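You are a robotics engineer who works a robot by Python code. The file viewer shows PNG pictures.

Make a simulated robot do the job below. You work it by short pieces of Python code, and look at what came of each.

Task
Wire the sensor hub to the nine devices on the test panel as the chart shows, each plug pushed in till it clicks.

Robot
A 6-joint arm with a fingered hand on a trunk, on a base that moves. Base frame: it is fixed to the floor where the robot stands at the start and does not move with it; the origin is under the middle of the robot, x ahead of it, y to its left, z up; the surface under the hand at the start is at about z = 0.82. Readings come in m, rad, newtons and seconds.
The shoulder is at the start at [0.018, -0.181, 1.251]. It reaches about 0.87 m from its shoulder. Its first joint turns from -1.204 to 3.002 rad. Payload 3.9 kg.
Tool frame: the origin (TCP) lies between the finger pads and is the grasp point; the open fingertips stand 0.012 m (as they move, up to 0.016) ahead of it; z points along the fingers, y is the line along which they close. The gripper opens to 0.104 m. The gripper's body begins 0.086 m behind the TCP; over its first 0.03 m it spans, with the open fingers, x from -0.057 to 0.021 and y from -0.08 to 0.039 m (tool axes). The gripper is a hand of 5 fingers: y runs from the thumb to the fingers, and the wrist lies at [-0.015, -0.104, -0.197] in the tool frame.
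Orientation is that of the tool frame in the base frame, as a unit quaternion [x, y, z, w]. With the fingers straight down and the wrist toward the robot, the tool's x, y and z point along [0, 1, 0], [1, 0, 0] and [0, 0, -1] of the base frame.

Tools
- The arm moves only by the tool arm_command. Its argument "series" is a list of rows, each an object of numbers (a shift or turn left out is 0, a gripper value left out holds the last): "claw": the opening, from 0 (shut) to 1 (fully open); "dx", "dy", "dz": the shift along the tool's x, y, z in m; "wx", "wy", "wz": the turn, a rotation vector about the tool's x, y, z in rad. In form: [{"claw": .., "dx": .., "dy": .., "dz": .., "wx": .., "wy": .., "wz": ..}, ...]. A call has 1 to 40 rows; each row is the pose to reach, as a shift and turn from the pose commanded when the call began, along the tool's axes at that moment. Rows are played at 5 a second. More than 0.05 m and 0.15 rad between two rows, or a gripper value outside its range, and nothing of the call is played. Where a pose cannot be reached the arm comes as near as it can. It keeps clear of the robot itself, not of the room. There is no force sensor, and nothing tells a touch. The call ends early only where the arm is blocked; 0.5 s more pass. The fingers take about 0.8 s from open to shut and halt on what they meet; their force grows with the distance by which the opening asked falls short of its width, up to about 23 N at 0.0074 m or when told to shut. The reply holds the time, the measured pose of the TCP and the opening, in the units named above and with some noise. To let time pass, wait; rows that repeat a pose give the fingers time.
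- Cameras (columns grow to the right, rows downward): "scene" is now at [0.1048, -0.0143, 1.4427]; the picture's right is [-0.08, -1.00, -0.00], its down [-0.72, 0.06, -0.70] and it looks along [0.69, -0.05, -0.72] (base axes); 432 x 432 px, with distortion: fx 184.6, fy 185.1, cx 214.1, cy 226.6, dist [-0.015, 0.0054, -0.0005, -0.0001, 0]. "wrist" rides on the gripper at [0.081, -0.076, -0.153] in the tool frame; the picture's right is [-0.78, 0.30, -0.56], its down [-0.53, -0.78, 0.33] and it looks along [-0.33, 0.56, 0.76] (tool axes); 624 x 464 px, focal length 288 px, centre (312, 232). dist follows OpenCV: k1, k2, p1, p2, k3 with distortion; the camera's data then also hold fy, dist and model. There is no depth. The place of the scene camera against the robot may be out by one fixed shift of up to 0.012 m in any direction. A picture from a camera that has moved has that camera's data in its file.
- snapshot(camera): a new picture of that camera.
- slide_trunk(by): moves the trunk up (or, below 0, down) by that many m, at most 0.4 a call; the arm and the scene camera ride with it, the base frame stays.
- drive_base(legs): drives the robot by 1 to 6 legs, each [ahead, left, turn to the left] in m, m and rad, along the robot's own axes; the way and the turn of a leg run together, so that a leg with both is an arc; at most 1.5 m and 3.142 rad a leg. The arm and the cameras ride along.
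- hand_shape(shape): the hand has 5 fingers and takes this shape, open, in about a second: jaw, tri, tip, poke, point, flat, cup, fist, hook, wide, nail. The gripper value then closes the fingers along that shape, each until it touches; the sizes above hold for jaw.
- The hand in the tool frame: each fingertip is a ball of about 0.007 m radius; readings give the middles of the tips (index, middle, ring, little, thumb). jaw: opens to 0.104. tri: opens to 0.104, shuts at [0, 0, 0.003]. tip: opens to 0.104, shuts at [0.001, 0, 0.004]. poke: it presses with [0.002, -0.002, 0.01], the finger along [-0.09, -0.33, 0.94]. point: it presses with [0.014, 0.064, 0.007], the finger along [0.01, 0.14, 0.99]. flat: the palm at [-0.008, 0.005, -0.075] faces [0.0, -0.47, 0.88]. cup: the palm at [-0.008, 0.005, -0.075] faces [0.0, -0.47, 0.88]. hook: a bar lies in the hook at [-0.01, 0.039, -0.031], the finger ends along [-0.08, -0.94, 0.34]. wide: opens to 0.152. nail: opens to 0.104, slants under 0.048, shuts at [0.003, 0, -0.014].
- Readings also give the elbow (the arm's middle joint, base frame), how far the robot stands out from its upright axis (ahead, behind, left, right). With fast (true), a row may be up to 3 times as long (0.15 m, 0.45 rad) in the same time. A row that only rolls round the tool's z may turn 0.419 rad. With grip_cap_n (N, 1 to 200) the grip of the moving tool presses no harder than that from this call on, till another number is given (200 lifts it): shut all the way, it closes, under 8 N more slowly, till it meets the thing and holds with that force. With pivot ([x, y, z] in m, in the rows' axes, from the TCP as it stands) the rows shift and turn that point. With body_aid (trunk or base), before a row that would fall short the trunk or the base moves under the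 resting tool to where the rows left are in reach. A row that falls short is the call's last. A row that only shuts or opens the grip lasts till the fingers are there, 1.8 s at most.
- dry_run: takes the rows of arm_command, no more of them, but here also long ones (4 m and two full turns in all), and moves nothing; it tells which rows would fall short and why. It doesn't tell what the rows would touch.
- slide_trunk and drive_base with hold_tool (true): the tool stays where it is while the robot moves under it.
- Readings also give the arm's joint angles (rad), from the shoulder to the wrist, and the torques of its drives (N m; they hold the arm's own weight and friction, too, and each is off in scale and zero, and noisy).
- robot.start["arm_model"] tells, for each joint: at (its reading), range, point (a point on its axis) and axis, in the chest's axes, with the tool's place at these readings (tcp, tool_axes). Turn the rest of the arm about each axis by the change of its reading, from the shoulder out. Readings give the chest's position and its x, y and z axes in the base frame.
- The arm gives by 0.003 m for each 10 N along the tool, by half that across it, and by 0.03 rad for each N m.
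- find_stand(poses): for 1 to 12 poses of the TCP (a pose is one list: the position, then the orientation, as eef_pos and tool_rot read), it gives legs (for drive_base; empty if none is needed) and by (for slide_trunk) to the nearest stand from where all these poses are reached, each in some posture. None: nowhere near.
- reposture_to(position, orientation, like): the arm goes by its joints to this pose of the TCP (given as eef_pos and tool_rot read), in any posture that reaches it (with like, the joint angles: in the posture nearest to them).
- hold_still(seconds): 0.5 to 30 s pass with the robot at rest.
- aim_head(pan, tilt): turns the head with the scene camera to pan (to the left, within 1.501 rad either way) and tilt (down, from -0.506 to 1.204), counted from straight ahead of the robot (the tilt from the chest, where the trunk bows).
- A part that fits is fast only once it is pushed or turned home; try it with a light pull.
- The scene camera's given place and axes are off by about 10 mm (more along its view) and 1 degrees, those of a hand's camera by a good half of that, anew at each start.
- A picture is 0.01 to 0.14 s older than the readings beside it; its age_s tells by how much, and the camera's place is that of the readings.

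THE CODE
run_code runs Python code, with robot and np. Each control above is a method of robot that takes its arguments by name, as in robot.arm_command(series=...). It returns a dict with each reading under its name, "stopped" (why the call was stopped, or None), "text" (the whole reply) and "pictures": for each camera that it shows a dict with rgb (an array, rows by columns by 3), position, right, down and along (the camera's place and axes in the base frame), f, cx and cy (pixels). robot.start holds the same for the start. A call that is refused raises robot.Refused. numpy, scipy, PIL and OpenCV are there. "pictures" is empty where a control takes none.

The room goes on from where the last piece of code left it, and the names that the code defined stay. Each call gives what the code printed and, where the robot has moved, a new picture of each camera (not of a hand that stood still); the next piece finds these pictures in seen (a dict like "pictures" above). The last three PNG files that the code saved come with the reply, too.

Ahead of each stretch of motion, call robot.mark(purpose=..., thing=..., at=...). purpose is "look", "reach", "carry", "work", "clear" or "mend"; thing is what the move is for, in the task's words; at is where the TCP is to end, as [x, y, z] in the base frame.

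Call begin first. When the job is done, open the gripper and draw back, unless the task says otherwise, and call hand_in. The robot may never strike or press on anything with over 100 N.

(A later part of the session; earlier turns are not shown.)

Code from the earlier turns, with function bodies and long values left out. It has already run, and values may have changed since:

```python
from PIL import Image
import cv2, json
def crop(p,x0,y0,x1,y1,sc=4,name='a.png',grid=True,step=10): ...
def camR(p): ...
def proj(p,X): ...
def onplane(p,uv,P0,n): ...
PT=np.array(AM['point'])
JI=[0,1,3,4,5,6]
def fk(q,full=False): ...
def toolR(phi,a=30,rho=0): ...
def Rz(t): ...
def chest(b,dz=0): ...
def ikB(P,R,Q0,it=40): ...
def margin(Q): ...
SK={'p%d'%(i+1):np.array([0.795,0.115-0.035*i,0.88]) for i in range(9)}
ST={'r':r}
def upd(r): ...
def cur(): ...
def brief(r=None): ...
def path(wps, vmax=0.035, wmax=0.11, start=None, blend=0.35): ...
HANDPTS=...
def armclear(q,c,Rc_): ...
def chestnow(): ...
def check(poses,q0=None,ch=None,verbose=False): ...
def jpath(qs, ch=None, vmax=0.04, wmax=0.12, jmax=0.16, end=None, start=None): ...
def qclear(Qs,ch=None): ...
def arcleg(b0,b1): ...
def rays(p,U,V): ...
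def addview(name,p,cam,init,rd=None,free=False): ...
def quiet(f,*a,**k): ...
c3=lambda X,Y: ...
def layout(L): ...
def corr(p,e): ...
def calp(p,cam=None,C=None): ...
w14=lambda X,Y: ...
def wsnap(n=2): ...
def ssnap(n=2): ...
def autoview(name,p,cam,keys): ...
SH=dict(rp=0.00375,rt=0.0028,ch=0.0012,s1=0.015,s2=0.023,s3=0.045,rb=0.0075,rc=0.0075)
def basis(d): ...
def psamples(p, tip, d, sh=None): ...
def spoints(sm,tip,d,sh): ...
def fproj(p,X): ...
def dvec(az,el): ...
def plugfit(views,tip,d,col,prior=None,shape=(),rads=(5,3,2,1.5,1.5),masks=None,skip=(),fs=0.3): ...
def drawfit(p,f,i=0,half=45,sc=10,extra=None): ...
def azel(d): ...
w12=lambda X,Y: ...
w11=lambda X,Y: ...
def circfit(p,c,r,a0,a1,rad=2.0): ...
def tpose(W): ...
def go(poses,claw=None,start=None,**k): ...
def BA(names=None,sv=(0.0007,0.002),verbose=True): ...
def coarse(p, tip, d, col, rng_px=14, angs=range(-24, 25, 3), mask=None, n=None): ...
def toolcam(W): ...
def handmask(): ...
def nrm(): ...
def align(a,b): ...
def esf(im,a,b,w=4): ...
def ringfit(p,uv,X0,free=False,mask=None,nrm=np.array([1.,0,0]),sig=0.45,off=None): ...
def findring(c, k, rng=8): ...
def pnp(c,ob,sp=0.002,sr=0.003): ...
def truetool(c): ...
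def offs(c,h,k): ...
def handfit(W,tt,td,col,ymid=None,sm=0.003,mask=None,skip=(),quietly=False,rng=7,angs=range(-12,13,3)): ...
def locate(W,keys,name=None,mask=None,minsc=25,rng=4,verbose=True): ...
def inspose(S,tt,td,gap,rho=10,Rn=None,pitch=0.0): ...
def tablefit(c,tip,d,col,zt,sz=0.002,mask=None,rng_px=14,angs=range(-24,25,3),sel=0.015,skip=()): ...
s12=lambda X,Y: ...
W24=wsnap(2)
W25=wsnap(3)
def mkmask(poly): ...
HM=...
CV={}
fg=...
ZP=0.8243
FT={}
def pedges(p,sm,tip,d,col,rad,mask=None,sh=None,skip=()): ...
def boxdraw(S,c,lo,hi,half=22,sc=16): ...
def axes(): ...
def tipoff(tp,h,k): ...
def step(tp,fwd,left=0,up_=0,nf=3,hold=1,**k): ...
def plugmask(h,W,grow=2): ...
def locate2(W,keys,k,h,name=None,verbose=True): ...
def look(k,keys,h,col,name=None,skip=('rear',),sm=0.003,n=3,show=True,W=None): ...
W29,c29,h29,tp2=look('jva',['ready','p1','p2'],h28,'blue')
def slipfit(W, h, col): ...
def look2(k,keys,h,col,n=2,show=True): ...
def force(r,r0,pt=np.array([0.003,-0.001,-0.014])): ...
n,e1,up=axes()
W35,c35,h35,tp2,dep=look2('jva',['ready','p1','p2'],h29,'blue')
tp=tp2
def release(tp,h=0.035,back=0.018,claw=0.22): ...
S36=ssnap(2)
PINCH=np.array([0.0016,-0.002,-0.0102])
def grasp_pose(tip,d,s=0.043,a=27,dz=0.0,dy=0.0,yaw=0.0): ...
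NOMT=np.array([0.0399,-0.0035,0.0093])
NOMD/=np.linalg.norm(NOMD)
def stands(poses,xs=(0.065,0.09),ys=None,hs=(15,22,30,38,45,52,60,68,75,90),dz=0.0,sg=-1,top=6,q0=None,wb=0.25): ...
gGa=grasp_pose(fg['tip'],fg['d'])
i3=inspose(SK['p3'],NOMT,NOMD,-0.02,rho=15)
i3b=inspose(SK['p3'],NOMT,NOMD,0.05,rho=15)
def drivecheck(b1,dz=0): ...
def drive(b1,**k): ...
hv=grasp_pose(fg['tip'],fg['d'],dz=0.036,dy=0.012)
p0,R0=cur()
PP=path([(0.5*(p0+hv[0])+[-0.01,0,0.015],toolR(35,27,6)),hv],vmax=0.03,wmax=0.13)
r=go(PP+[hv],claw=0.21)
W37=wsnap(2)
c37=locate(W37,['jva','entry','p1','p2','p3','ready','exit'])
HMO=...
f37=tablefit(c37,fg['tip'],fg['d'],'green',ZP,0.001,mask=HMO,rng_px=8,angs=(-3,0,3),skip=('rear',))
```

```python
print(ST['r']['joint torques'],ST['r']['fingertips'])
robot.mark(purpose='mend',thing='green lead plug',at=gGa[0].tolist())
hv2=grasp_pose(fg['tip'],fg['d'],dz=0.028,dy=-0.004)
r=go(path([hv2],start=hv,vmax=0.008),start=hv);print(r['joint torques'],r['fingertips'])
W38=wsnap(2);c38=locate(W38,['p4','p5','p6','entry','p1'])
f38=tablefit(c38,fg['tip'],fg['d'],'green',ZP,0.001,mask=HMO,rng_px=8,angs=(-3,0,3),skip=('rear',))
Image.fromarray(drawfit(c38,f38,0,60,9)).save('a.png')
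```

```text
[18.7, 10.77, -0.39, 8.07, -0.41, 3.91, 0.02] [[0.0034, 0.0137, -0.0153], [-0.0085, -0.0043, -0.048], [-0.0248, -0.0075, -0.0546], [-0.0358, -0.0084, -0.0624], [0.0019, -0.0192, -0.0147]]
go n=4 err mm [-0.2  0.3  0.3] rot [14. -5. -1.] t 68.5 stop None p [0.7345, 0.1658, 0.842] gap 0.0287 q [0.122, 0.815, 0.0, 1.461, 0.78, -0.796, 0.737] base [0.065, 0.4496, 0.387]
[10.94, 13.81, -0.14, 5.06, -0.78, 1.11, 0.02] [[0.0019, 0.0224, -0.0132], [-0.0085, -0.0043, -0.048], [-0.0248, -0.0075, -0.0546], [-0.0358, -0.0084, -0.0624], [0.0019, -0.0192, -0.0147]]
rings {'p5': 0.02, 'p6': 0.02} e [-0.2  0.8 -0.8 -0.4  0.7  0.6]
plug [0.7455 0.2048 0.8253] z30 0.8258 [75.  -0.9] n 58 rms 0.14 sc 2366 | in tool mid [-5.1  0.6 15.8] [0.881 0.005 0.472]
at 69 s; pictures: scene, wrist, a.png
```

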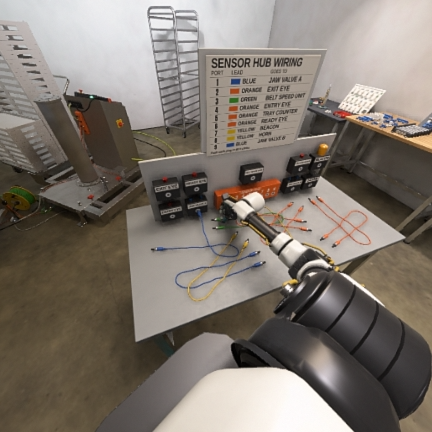

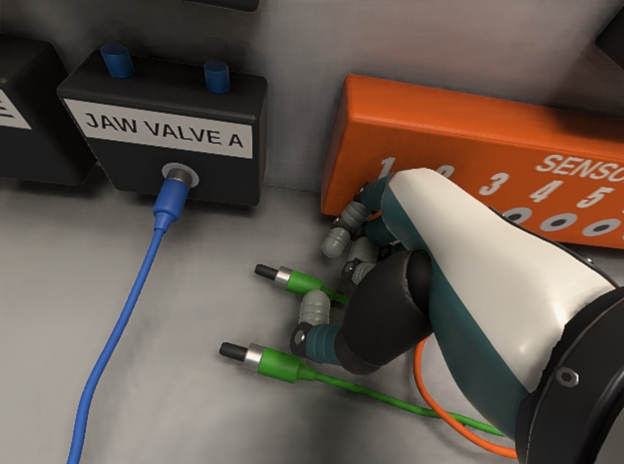

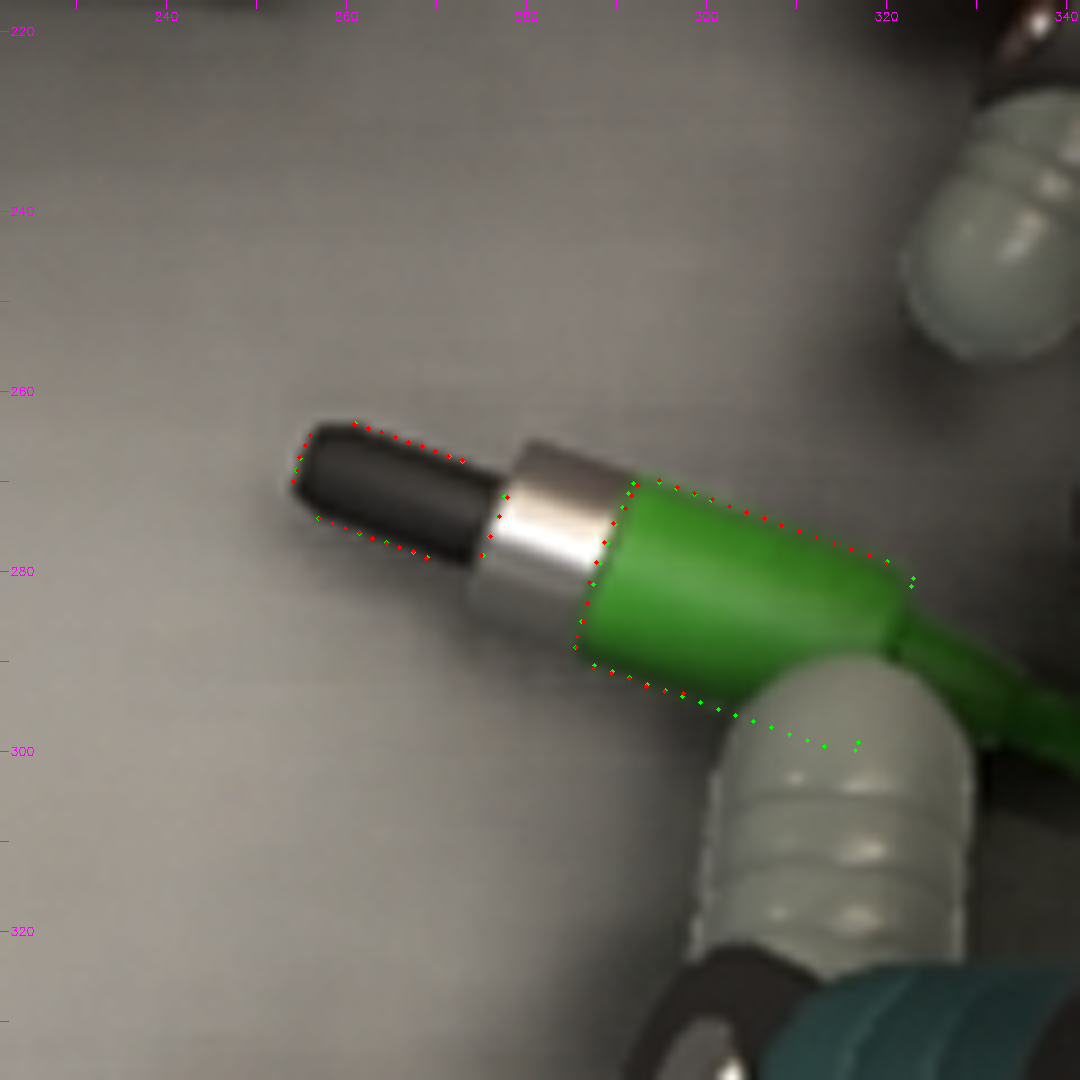

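```python
def descend(f,dy=0.0,s=0.043,a=27,press=0.002,yaw=0.0):
    tip=f['tip'].copy();d=f['d']*[1,1,0];d/=np.linalg.norm(d);tip[2]=f['tip'][2]-0.03*f['d'][2]
    gp,gR=grasp_pose(tip,d,s=s,a=a,dy=dy,yaw=yaw);tp=f['tp'];h=tp[0][2]-gp[2]
    hs=[x for x in(0.024,0.015,0.007,0.002) if x<h-0.002]+[-press,-press]
    r=go([(gp+[0,0,x],gR) for x in hs],start=tp);print('  tips',r['fingertips'][0],r['fingertips'][4],'tq',r['joint torques']);return gp,gR
def closeg(cap=8):
    r=upd(robot.arm_command(series=[dict(claw=0.0)]*4,grip_cap_n=cap));print('closed gap',r['finger_gap'],r['fingertips'][0],r['fingertips'][4]);return r
robot.mark(purpose='reach',thing='green lead plug',at=gGa[0].tolist())
gp,gR=descend(f38,dy=-0.004)
W39=wsnap(1);r=closeg();W40=wsnap(2)
h40=handfit(W40,NOMT,NOMD,'green',skip=('rear',))
Image.fromarray(np.hstack([crop(W39,240,205,370,335,6,None),drawfit(h40['cW'],h40,0,65,6)])).save('a.png')
```

```text
go n=6 err mm [ 0.1 -1.4 -0.6] rot [-9.  4.  3.] t 70.3 stop None p [0.7331, 0.1683, 0.8146] gap 0.0236 q [0.162, 0.754, 0.0, 1.375, 0.775, -0.789, 0.654] base [0.0646, 0.4495, 0.385]
  tips [0.0012, 0.019, -0.0145] [0.0019, -0.0192, -0.0147] tq [10.51, 12.02, -0.08, 4.31, -0.77, 0.7, -0.05]
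closed gap 0.0109 [0.003, 0.0123, -0.0133] [0.0029, -0.0142, -0.0152]
in hand tip [40.8 -4.1  7.2] mid [  7.5  -3.4 -11.1] yaw -1.1 tilt 28.8 n 58 rms 0.19 sd 0.47
at 72 s; pictures: scene, wrist, a.png
```

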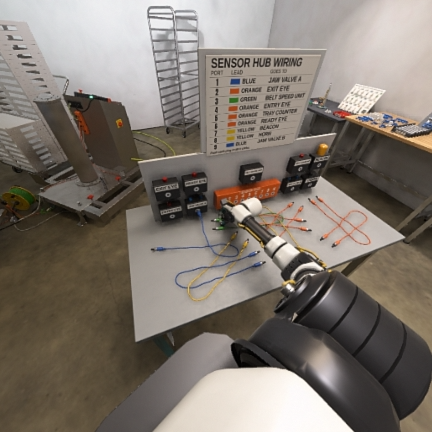

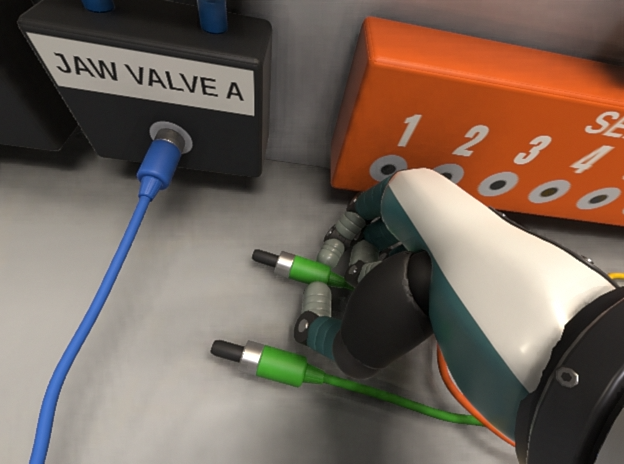

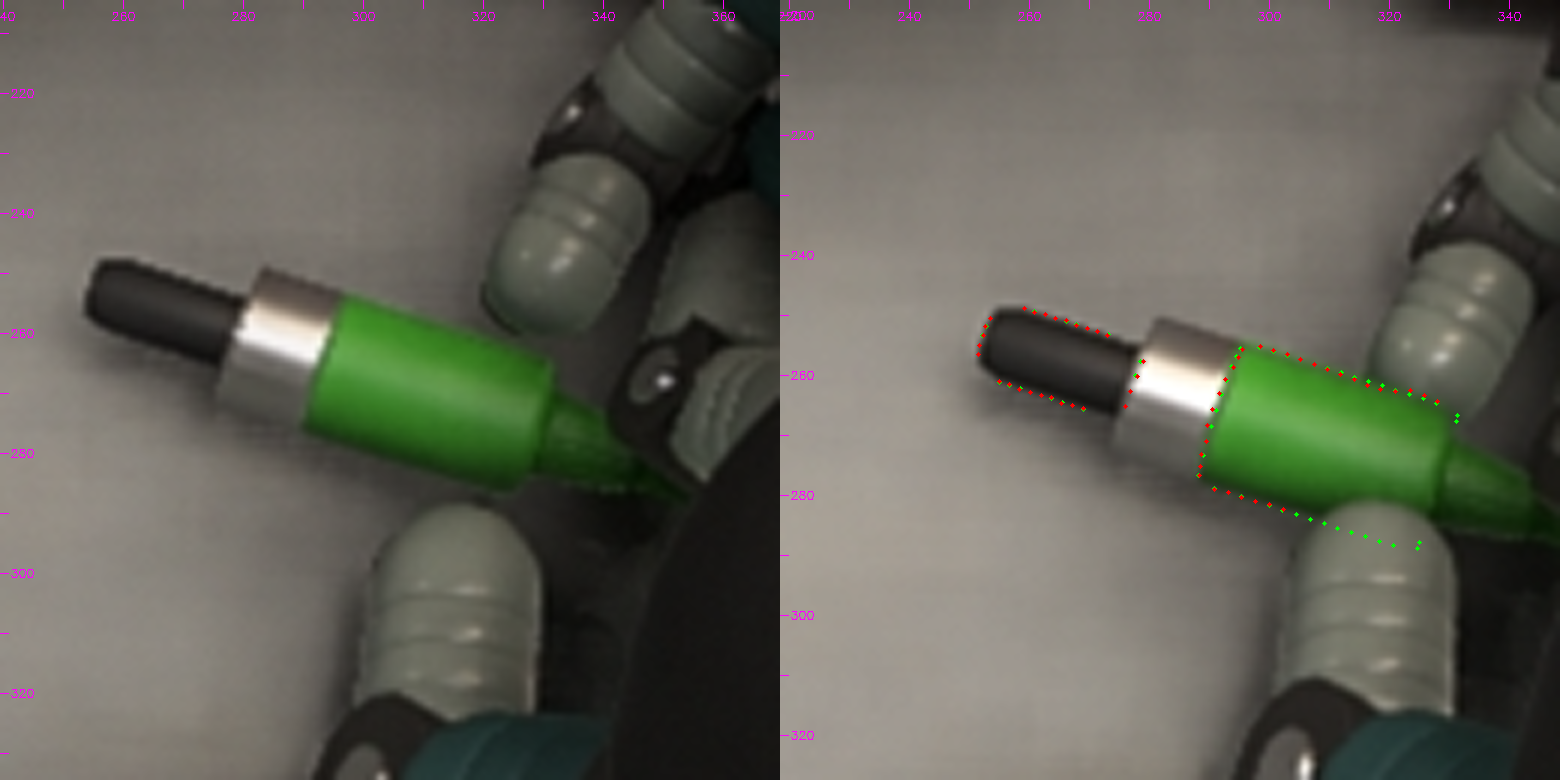

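```python
SHB=dict(SH)
for nm,W,m in[('37',W37,HMO),('38',W38,HMO),('39',W39,HMO),('40',W40,HM)]:
    c=locate(W,['p1','p2','p3','p4','p5','p6'],'W'+nm,verbose=False)
    t,dd,_=coarse(c,fg['tip'],fg['d'],'green',10,range(-6,7,3))
    f1=plugfit([c],t,dd,'green',prior=lambda t,d:[(t[2]-ZP)/0.00002,(d[2])/0.0002],shape=('rp','s1','s2','rb'),rads=(2,1.5,1.5),masks=[m],skip=('rear',))
    f2=plugfit([c],f1['tip'],f1['d'],'green',rads=(1.5,1.5),masks=[m],skip=('rear',));tp=truetool(c)
    print(nm,len(c['ob']),{k:round(float(v)*1e3,2) for k,v in f1['sh'].items() if k in('rp','s1','s2','rb')},'free: tip dz %.1f pitch %.1f'%((f2['tip'][2]-ZP)*1e3,azel(f2['d'])[1]),'tip in tool if on table',(tp[1].T@(f1['tip']-tp[0])*1e3).round(1),'tilt %.1f'%np.degrees(np.arctan2(*(tp[1].T@f1['d'])[[2,0]])))
for nm,W in[('24',W24),('25',W25)]:
    c=CV['W'+nm];t,dd,_=coarse(c,FT['W24']['tip'],FT['W24']['d'],'blue',10,range(-6,7,3))
    f1=plugfit([c],t,dd,'blue',prior=lambda t,d:[(t[2]-ZP)/0.00002,(d[2])/0.0002],shape=('rp','s1','s2','rb'),rads=(2,1.5,1.5),masks=[HM],skip=('rear',));tp=truetool(c)
    print(nm,{k:round(float(v)*1e3,2) for k,v in f1['sh'].items() if k in('rp','s1','s2','rb')},(tp[1].T@(f1['tip']-tp[0])*1e3).round(1))
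```

```text
NO RINGS
37 0 {'rp': 3.94, 's1': 16.56, 's2': 25.07, 'rb': 7.53} free: tip dz 2.0 pitch -1.7 tip in tool if on table [ 31.3 -10.2  46.6] tilt 27.7
38 2 {'rp': 3.94, 's1': 16.59, 's2': 25.18, 'rb': 7.56} free: tip dz 2.3 pitch -1.8 tip in tool if on table [28.2  1.2 34.7] tilt 27.3
39 3 {'rp': 3.9, 's1': 16.56, 's2': 25.0, 'rb': 7.43} free: tip dz -0.0 pitch -0.5 tip in tool if on table [40.1 -2.4  7.9] tilt 26.8
40 3 {'rp': 3.93, 's1': 16.44, 's2': 24.96, 'rb': 7.49} free: tip dz 0.8 pitch -2.1 tip in tool if on table [40.8 -3.7  8. ] tilt 26.8
24 {'rp': 3.9, 's1': 16.65, 's2': 24.75, 'rb': 7.34} [40.4 -1.2  8. ]
25 {'rp': 3.89, 's1': 16.67, 's2': 24.92, 'rb': 7.42} [40.5 -4.3  7.5]
at 72 s; pictures: none, as the robot has not moved
```

```python
HANDPTS[3]=((0.002,0.047,-0.034),0.009)
def safe(PP,lim=0.003,skip=0):
    ck=check(PP[skip:]);print(ck);assert ck['ok'] and ck['marg']>0.05 and ck['step']<0.45 and ck['arm']>0.02 and ck['hand']>lim;return ck
def pinchpose(P,phi,a=27,rho=0):
    R=toolR(phi,a,rho);return np.array(P)-R@PINCH,R
c40=locate(W40,['p2','p3','p4','p5'],verbose=False);tp=truetool(c40)
hN=dict(tip=np.array([0.0402,-0.0037,0.0090]),d=np.array([0.891,-0.025,0.453]));hN['d']/=np.linalg.norm(hN['d'])
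tg=inspose(SK['p3'],hN['tip'],hN['d'],0.012,rho=12,pitch=0.5)
robot.mark(purpose='carry',thing='green lead plug to hub port 3',at=tg[0].tolist())
p0,R0=tp
PP=[(p0+[-0.002,0,0.006],R0)]+path([(p0+[-0.014,0,0.025],R0),pinchpose([0.712,0.105,0.868],35,27,6),tg],start=(p0+[-0.002,0,0.006],R0),vmax=0.02,wmax=0.11)+[tg]
safe(PP,skip=3);r=go(PP,start=tp);print(r['fingertips'])
W41,c41,h41,tp=look('p3',['p1','p2','p4','p5','p6','belt'],hN,'green','W41')
```

```text
{'ok': True, 'marg': np.float64(0.51), 'step': np.float64(0.32), 'arm': np.float64(0.102), 'hand': np.float64(0.018), 'q': array([ 0.32,  0.69,  0.  ,  1.29,  0.11, -1.37,  2.03])}
go n=17 err mm [ 1.9 -1.1 -0.3] rot [ 7.  7. -6.] t 75.8 stop None p [0.7339, 0.0599, 0.8561] gap 0.01 q [0.311, 0.686, 0.0, 1.319, 0.101, -1.396, 2.04] base [0.0646, 0.4495, 0.385]
[[0.0028, 0.0119, -0.0135], [-0.0086, -0.0032, -0.0551], [-0.0249, -0.0044, -0.0621], [-0.0368, -0.0055, -0.068], [0.0029, -0.0142, -0.0152]]
in hand tip [40.8 -2.6  9.1] mid [ 6.7 -1.8 -7.7] yaw -1.2 tilt 26.3 n 59 rms 0.26 sd 0.43
rings {'p1': 0.01, 'p2': 0.02, 'p4': 0.09, 'p5': 0.03, 'p6': 0.04, 'p3': 0.07} e [ 0.1 -0.7  0.8  0.2  0.7  1.4] sd z 0.2
tip vs p3: gap 12.6 left -4.1 up -2.4 | axis yaw -0.7 pitch 0.7
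at 76 s; pictures: scene, wrist, a.png
```

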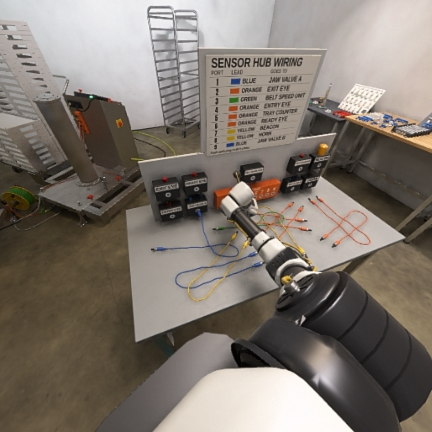

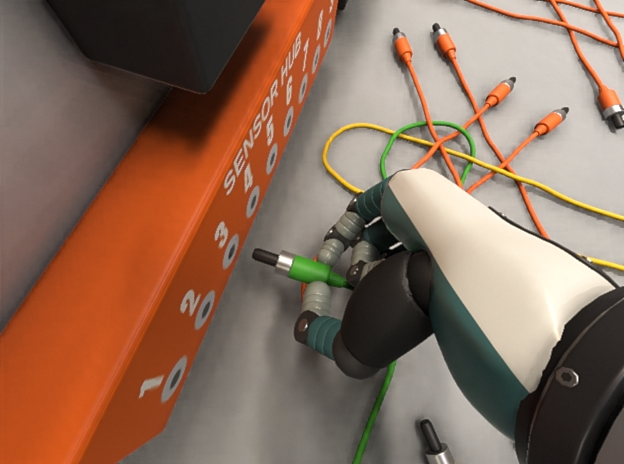

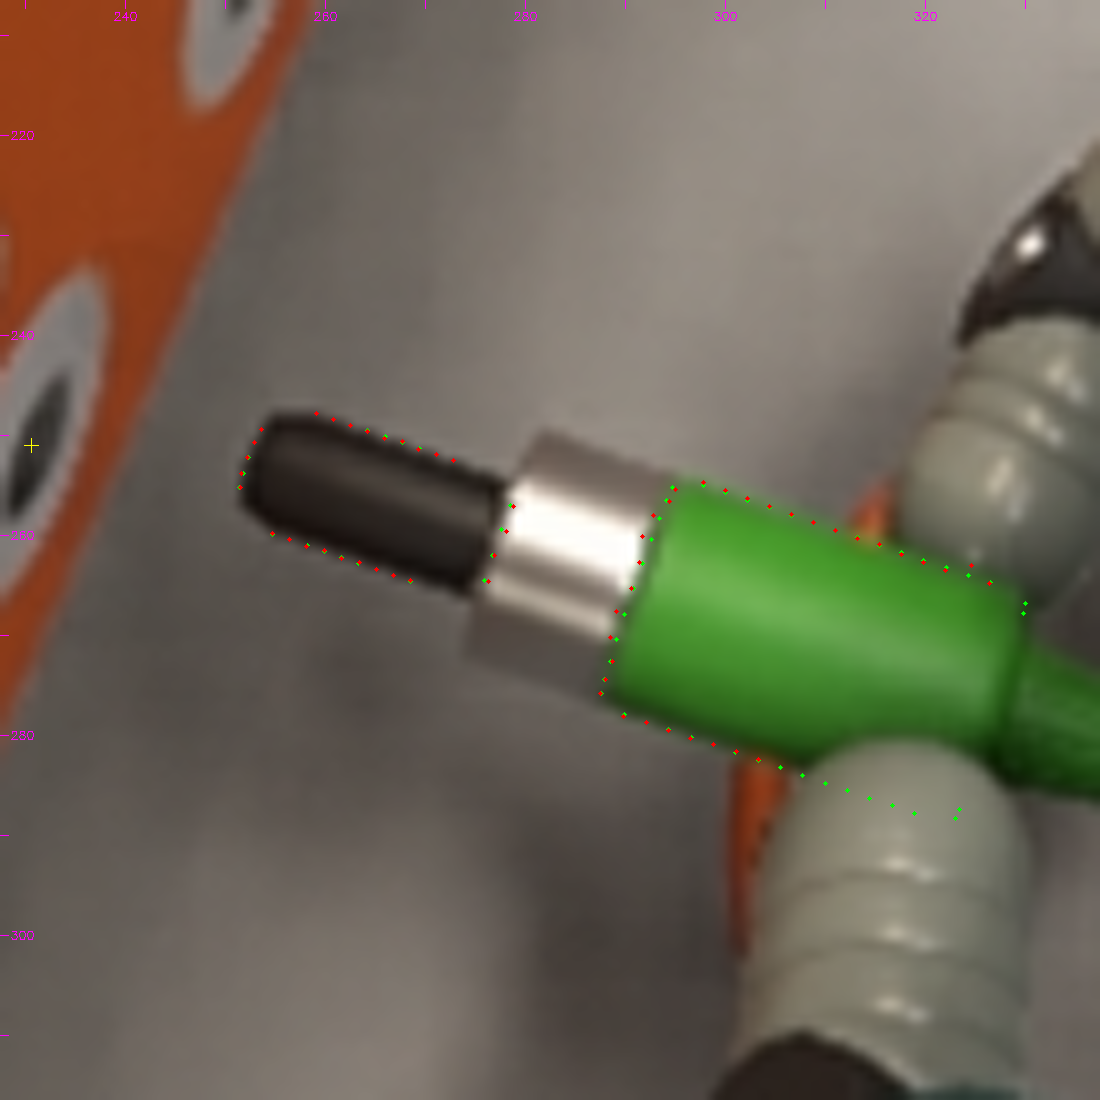

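```python
robot.mark(purpose='work',thing='green plug into hub port 3',at=[0.764,0.063,0.857])
RF={}
o=tipoff(tp,h41,'p3');step(tp,o[0]-0.0022,-o[1],-o[2],nf=3,hold=1)
W42,c42,h42,tp=look('p3',['p1','p2','p4','p5','p6'],h41,'green')
```

```text
go n=4 err mm [-0.5 -4.4 -3.2] rot [ 2. -0.  4.] t 76.8 stop None p [0.7455, 0.0647, 0.8593] gap 0.01 q [0.368, 0.658, 0.0, 1.269, 0.068, -1.393, 2.011] base [0.0646, 0.4495, 0.385]
  tips [0.0041, 0.0105, -0.0139] [0.0009, -0.0144, -0.0154] tq [12.11, 11.55, 0.03, 5.8, -1.37, 0.16, 0.04]
in hand tip [42.3 -5.3  7.3] mid [ 7.2 -2.4 -6.8] yaw -4.4 tilt 21.9 n 55 rms 0.32 sd 0.41
rings {'p1': 0.05, 'p2': 0.28, 'p4': 0.1, 'p5': 0.05, 'p6': 0.07, 'p3': 0.23} e [ 0.3  0.3 -0.1  2.6  1.4  0.8] sd z 0.1
tip vs p3: gap 0.9 left 3.2 up 3.4 | axis yaw 1.6 pitch 5.5
at 77 s; pictures: scene, wrist, a.png
```

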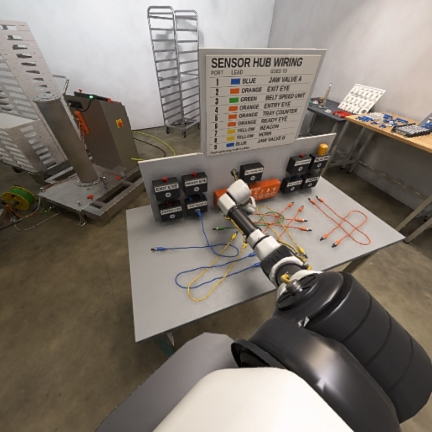

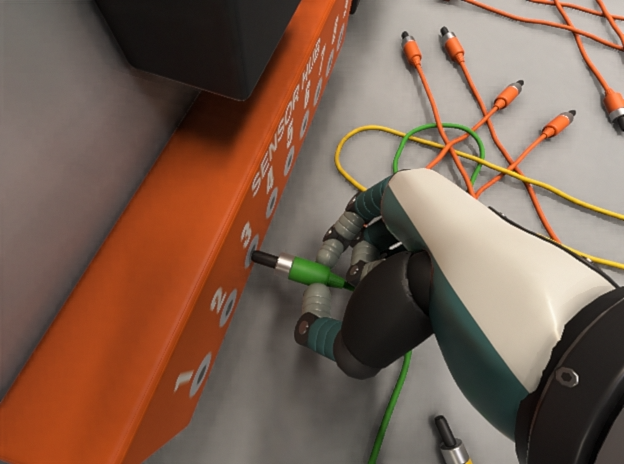

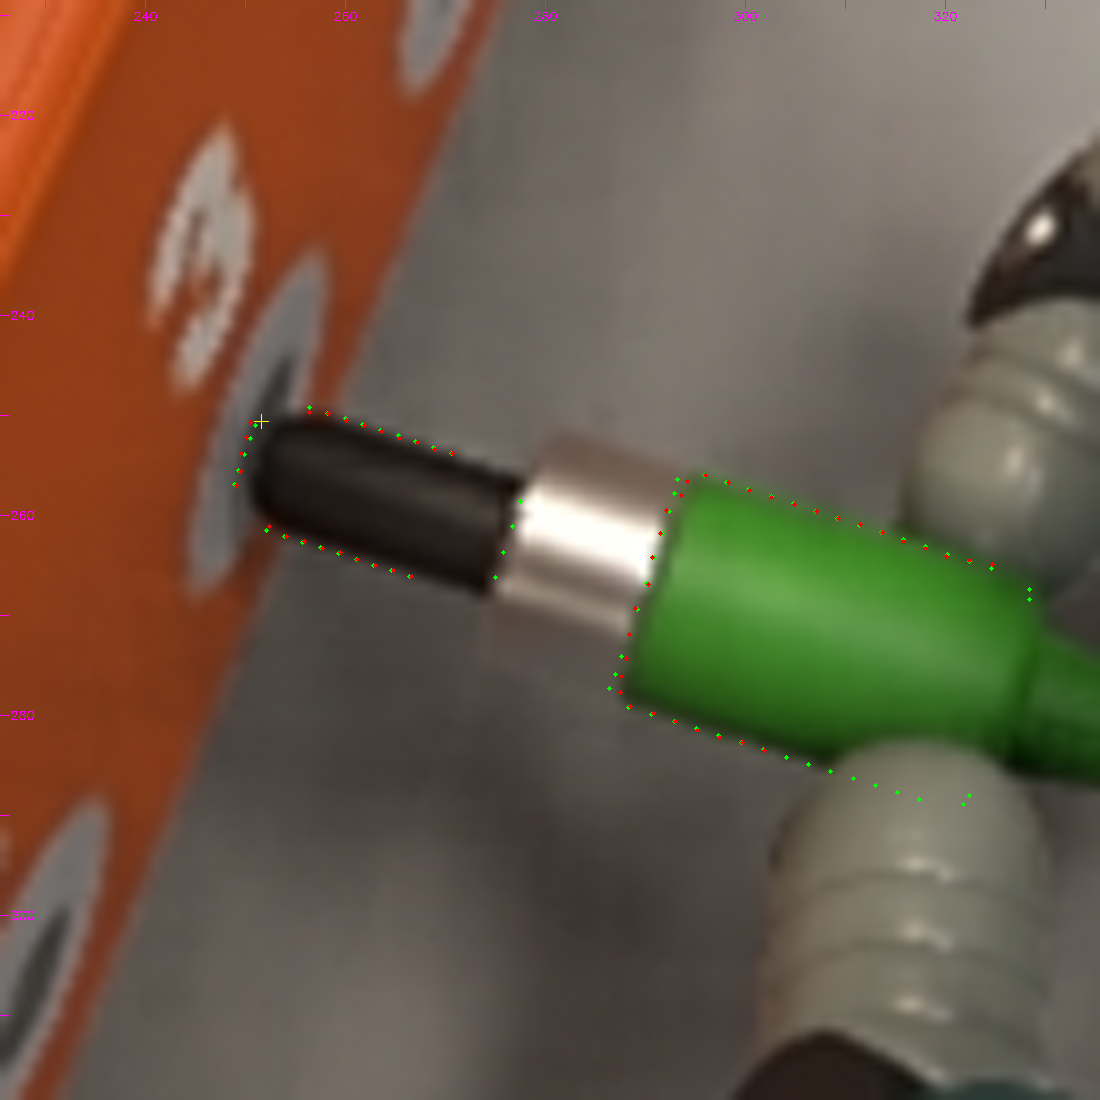

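```python
for W in(W41,W42): print([x['position'] for x in W['all']],[x['age_s'] for x in W['all']])
W43=wsnap(3);print([x['position'] for x in W43['all']])
def handtrack(W,h,col,quietly=False,sd=0.0004,st=0.012,skip=('rear','tip')):
    # follow the plug from its last pose; depth and tilt may only change a little
    c=toolcam(W);tt,td=h['tip'],h['d'];nn=np.array([-td[2],0,td[0]])/np.hypot(td[0],td[2])
    t,dd,sc=coarse(c,tt,td,col,rng_px=6,angs=range(-6,7,3),n=nn)
    f=plugfit([c],t,dd,col,prior=lambda t,d:[((t-0.043*d)-(tt-0.043*td))@nn/sd,d@nn/st],rads=(2,1.5,1.5),masks=[HM],skip=skip);f['cW']=c
    f['mid']=f['tip']-0.038*f['d']
    if not quietly: print('track tip',(f['tip']*1e3).round(1),'mid',(f['mid']*1e3).round(1),'yaw %.1f tilt %.1f'%(np.degrees(np.arcsin(f['d'][1])),np.degrees(np.arctan2(f['d'][2],f['d'][0]))),'n',f['n'],'rms %.2f'%f['rms'])
    return f
def look3(k,keys,h,col,W=None,n=3,show=True,name=None):
    W=W or wsnap(n);hh=handtrack(W,h,col,sd=0.0001,st=0.003);c=locate2(W,keys,k,hh,name);tp=offs(c,hh,k)
    if show: Image.fromarray(drawfit(hh['cW'],hh,0,55,10,extra=[proj(c,SK[k])])).save('a.png')
    return W,c,hh,tp
_,c43,h43,tp=look3('p3',['p1','p2','p4','p5','p6'],h41,'green',W=W43)
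```

```text
[array([0.7386, 0.0976, 1.0389]), array([0.7386, 0.0976, 1.039 ]), array([0.7386, 0.0976, 1.039 ])] [0.108, 0.111, 0.111]
[array([0.7503, 0.1023, 1.0413]), array([0.7502, 0.1023, 1.0414]), array([0.7502, 0.1023, 1.0415])] [0.11, 0.113, 0.103]
[array([0.7501, 0.1024, 1.0414]), array([0.7501, 0.1024, 1.0414]), array([0.7501, 0.1024, 1.0414])]
track tip [40.7 -3.9  9.1] mid [ 6.6 -2.6 -7.8] yaw -2.0 tilt 26.3 n 53 rms 0.21
rings {'p1': 0.07, 'p2': 0.33, 'p4': 0.15, 'p5': 0.05, 'p6': 0.06, 'p3': 0.17} e [ 0.4  0.1 -0.3  1.7  1.   0.7] sd z 0.1
tip vs p3: gap 1.6 left 2.5 up 1.1 | axis yaw 0.2 pitch 0.8
at 79 s; pictures: a.png
```

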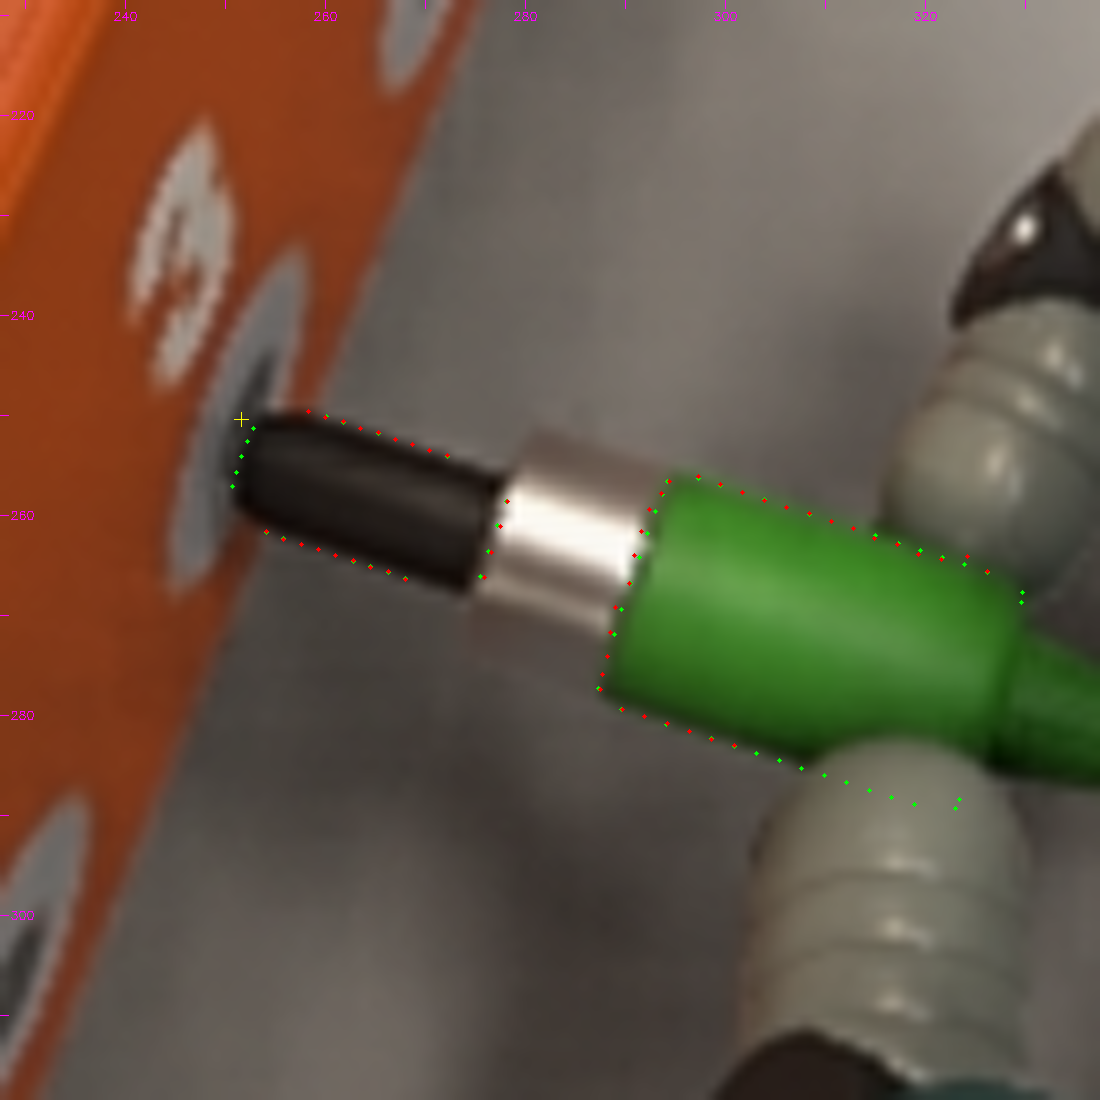

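```python
import inspect
_rf=ringfit
def ringfit(p,uv,X0,free=False,mask=None,nrm=np.array([1.,0,0]),sig=0.45):
    # leave out the print above the ring
    C=onplane(p,uv,[X0,0,0] if np.isscalar(X0) else X0,nrm);e1=np.cross([0,0,1.],nrm);m=np.ones(p['rgb'].shape[:2],np.uint8)
    P=np.array([C+a*e1+[0,0,b] for a,b in[(-0.014,0.0135),(0.014,0.0135),(0.014,0.03),(-0.014,0.03)]])
    if 'dist' not in p and (((P-p['position'])@camR(p))[:,2]>0.01).all():
        cv2.fillConvexPoly(m,(np.clip(fproj(p,P),-2000,2000)*16).astype(np.int32),0,shift=4)
    m=m>0
    return _rf(p,uv,X0,free,m if mask is None else m&mask,nrm,sig)
_,c43,h43,tp=look3('p3',['p1','p2','p4','p5','p6'],h41,'green',W=W43,show=False)
o=tipoff(tp,h43,'p3');step(tp,0.0004,-0.85*o[1],-0.85*o[2],nf=2,hold=1)
W44,c44,h44,tp=look3('p3',['p1','p2','p4','p5','p6'],h43,'green')
```

```text
track tip [40.7 -3.9  9.1] mid [ 6.6 -2.6 -7.8] yaw -2.0 tilt 26.3 n 53 rms 0.21
rings {'p1': 0.07, 'p2': 0.32, 'p4': 0.14, 'p5': 0.05, 'p6': 0.06, 'p3': 0.17} e [ 0.4  0.1 -0.3  1.6  1.   0.7] sd z 0.1
tip vs p3: gap 1.6 left 2.5 up 1.1 | axis yaw 0.2 pitch 0.8
go n=3 err mm [ 1.2 -2.3 -0. ] rot [-3. -1.  1.] t 79.3 stop None p [0.7448, 0.0616, 0.8561] gap 0.0099 q [0.37, 0.66, 0.0, 1.26, 0.072, -1.384, 2.009] base [0.0646, 0.4495, 0.385]
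  tips [0.0037, 0.0102, -0.0134] [0.0022, -0.0145, -0.0152] tq [12.05, 12.07, -0.25, 5.61, -1.37, 0.15, 0.17]
track tip [40.6 -3.2  9.1] mid [ 6.6 -2.2 -7.8] yaw -1.6 tilt 26.3 n 54 rms 0.25
rings {'p1': 0.04, 'p2': 0.1, 'p4': 0.05, 'p5': 0.07, 'p6': 0.07, 'p3': 0.04} e [ 0.6 -0.9  1.3  0.8  0.7  0.6] sd z 0.1
tip vs p3: gap 1.2 left -0.7 up -0.2 | axis yaw -0.2 pitch 0.8
at 80 s; pictures: scene, wrist, a.png
```

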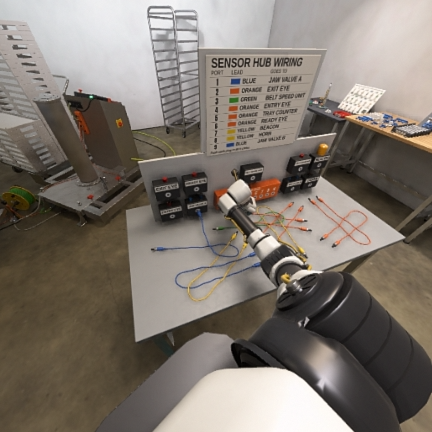

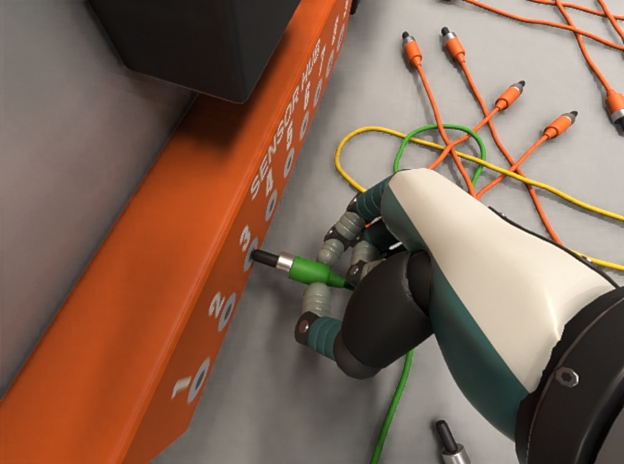

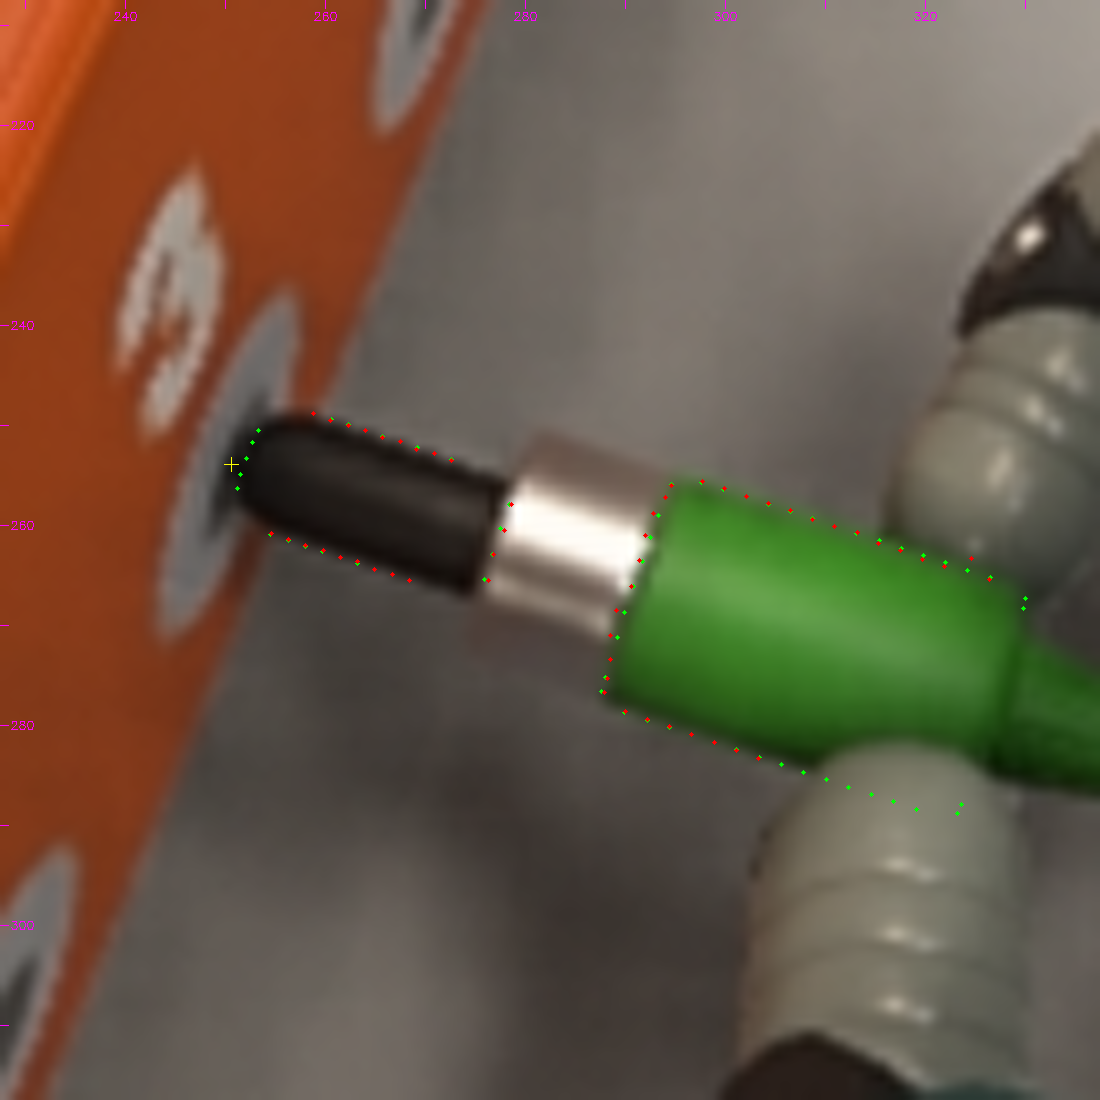

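```python
def enter(tp,h,k,dist=0.005,g=0.6):
    n,e1,up=axes();p0,R0=tp;o=tipoff(tp,h,k);s=-g*o[1]*e1-g*o[2]*up;D=o[0]+dist;m=max(3,int(round(D/0.002)))
    return go([(p0+s+D*n*f,R0) for f in np.linspace(0,1,m+1)[1:]**1.3],start=tp)
def depthlook(k,keys,h,col,r0,n=2,show=True):
    W=wsnap(n);hh=slipfit(W,h,col);c=locate(W,keys,verbose=False,mask=plugmask(hh,W,1));tp=truetool(c);o=tipoff(tp,hh,k)*1e3
    print('depth %.1f | slip %.1f yaw %.1f | tip left %.1f up %.1f | rms %.2f rings %d | F'%(-o[0],-(hh['mid']-(h['tip']-0.038*h['d']))@h['d']*1e3,np.degrees(hh['d'][1]-h['d'][1]),o[1],o[2],hh['rms'],len(c['ob'])),force(W['rd'],r0)[0])
    if show: Image.fromarray(drawfit(hh['cW'],hh,0,55,9,extra=[proj(c,SK[k])])).save('a.png')
    return W,c,hh,tp,-o[0]*1e-3
r0=ST['r'];enter(tp,h44,'p3')
W45,c45,h45,tp,dep=depthlook('p3',['p1','p2','p4','p5','p6'],h44,'green',r0)
```

```text
go n=3 err mm [ 2.8 -3.4 -2.4] rot [-1.  1.  1.] t 82.5 stop None p [0.7496, 0.0628, 0.8583] gap 0.01 q [0.398, 0.649, 0.0, 1.227, 0.058, -1.375, 1.997] base [0.0646, 0.4495, 0.385]
depth 3.9 | slip 0.2 yaw 0.7 | tip left -0.4 up -0.0 | rms 0.30 rings 5 | F [0.3 0.9 0.6]
at 83 s; pictures: scene, wrist, a.png
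```

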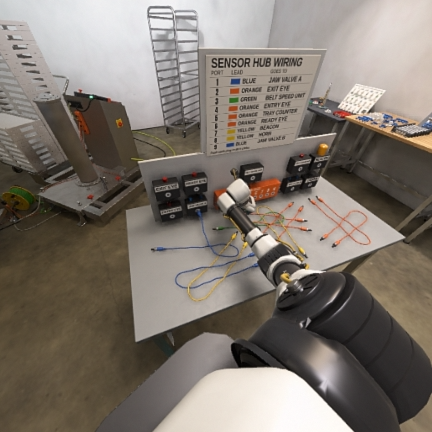

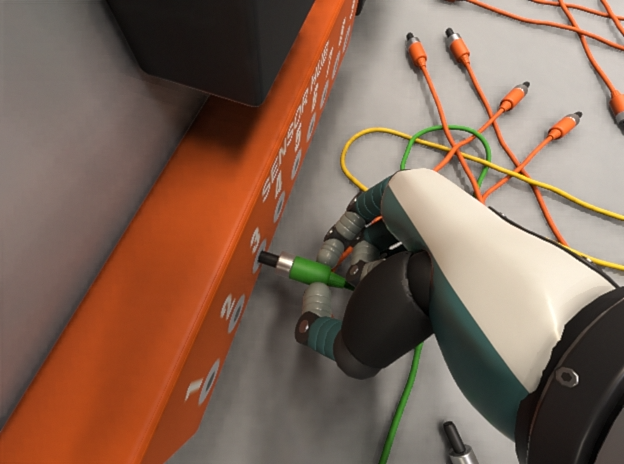

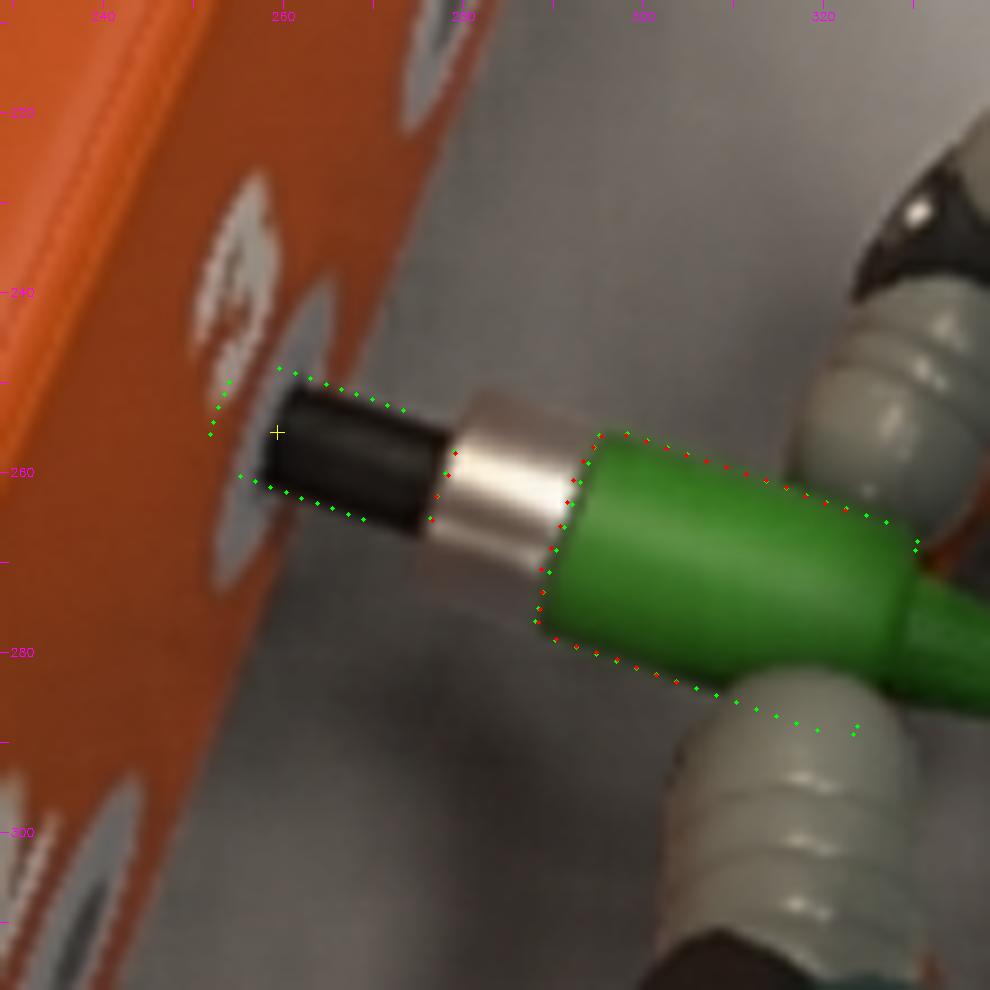

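```python
def pushhome(tp,dist):
    n,e1,up=axes();p0,R0=tp;xs=[0.003,0.005]+list(np.linspace(0.005,dist,int(np.ceil((dist-0.005)/0.003))+1)[1:])+[dist]
    return go([(p0+x*n,R0) for x in xs],claw=0.0,start=tp,grip_cap_n=23)
pushhome(tp,0.0235)
W46,c46,h46,tp,dep=depthlook('p3',['p1','p2','p4','p5','p6'],h44,'green',r0)
```

```text
go n=10 err mm [10.2 -2.4 -0.4] rot [-1. -1. -7.] t 84.6 stop None p [0.7648, 0.0625, 0.8566] gap 0.0099 q [0.49, 0.618, 0.0, 1.096, 0.023, -1.323, 1.958] base [0.0644, 0.4495, 0.385]
depth 10.6 | slip 6.7 yaw -7.7 | tip left 1.7 up -0.4 | rms 0.39 rings 3 | F [23.5 -0.8  2.4]
at 85 s; pictures: scene, wrist, a.png
```

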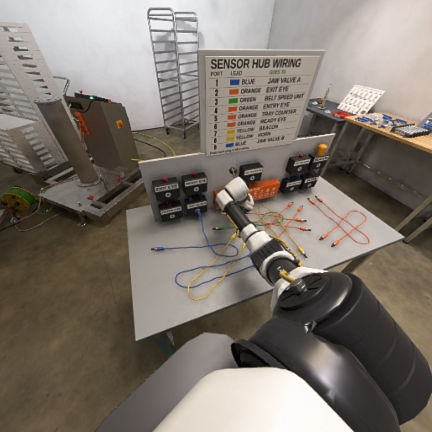

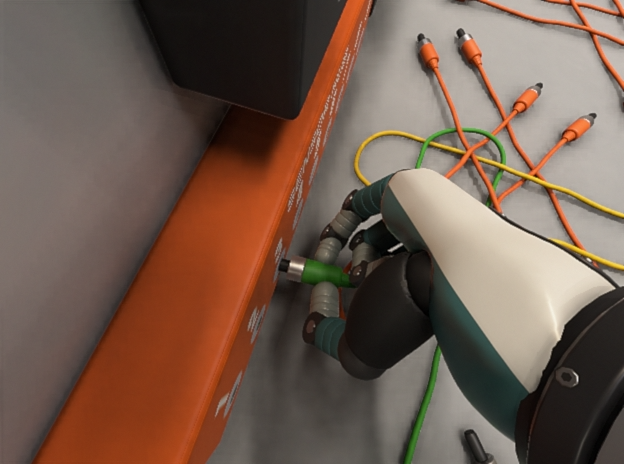

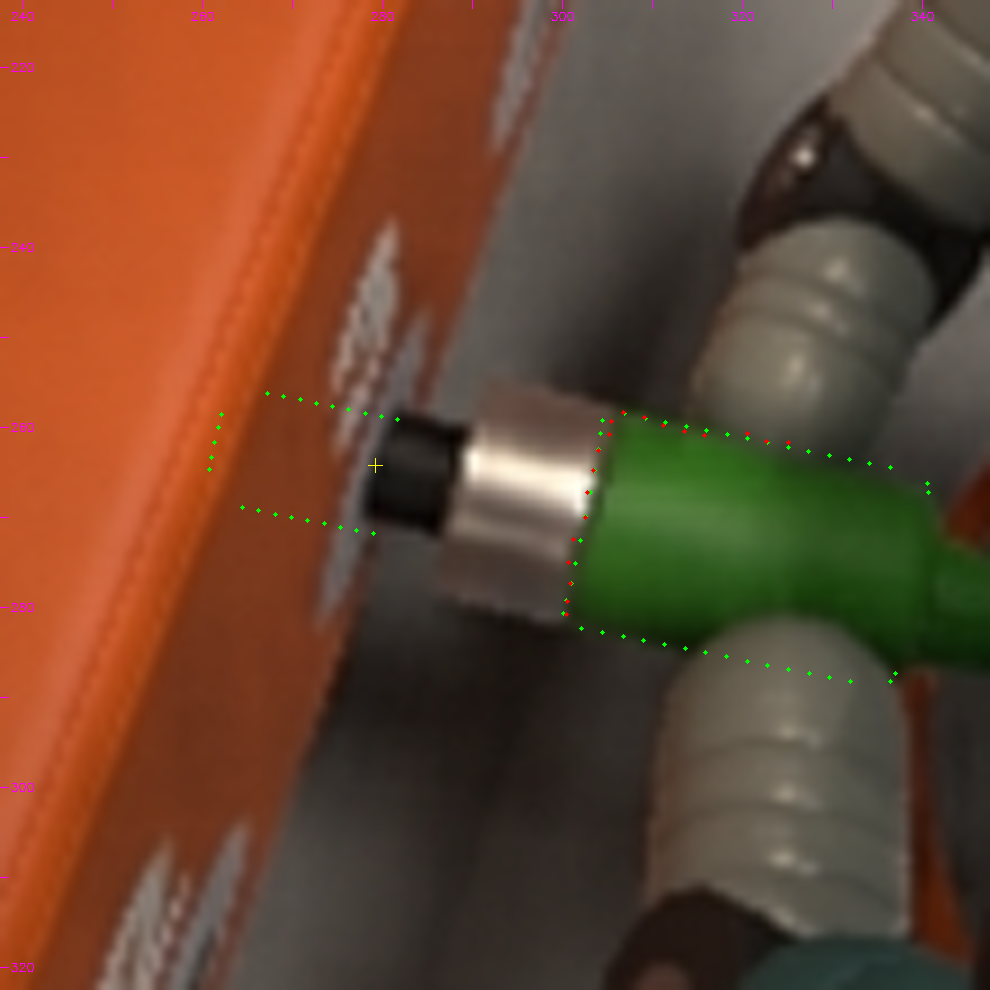

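```python
print(ST['r']['fingertips'])
n,e1,up=axes();p0,R0=tp
r=go([(p0+x*e1-y*n,R0) for x,y in((0.0015,0.001),(0.003,0.001),(0.004,0.0),(0.004,0.0))],start=tp);print(r['fingertips'])
W47,c47,h47,tp2,dep=depthlook('p3',['p1','p2','p4','p5','p6'],h44,'green',r0);print((tp2[0]-tp[0])*1e3);tp=tp2
```

```text
[[0.0046, 0.0109, -0.0148], [-0.0098, -0.0023, -0.0576], [-0.0259, -0.0042, -0.0663], [-0.0371, -0.0048, -0.0704], [-0.001, -0.0117, -0.0169]]
go n=4 err mm [-6.8 -1.2 -1.2] rot [ 3. -2.  3.] t 85.9 stop None p [0.7718, 0.0637, 0.8563] gap 0.0097 q [0.499, 0.613, 0.0, 1.093, 0.014, -1.323, 1.958] base [0.0648, 0.4494, 0.385]
[[0.0037, 0.0115, -0.0141], [-0.0098, -0.0023, -0.0576], [-0.0259, -0.0042, -0.0663], [-0.0371, -0.0048, -0.0704], [0.0004, -0.0126, -0.0167]]
depth 18.4 | slip 4.9 yaw -1.6 | tip left -0.8 up 0.3 | rms 0.17 rings 1 | F [9.9 5.3 3.5]
[5.5943 1.9973 1.4515]
at 86 s; pictures: scene, wrist, a.png
```

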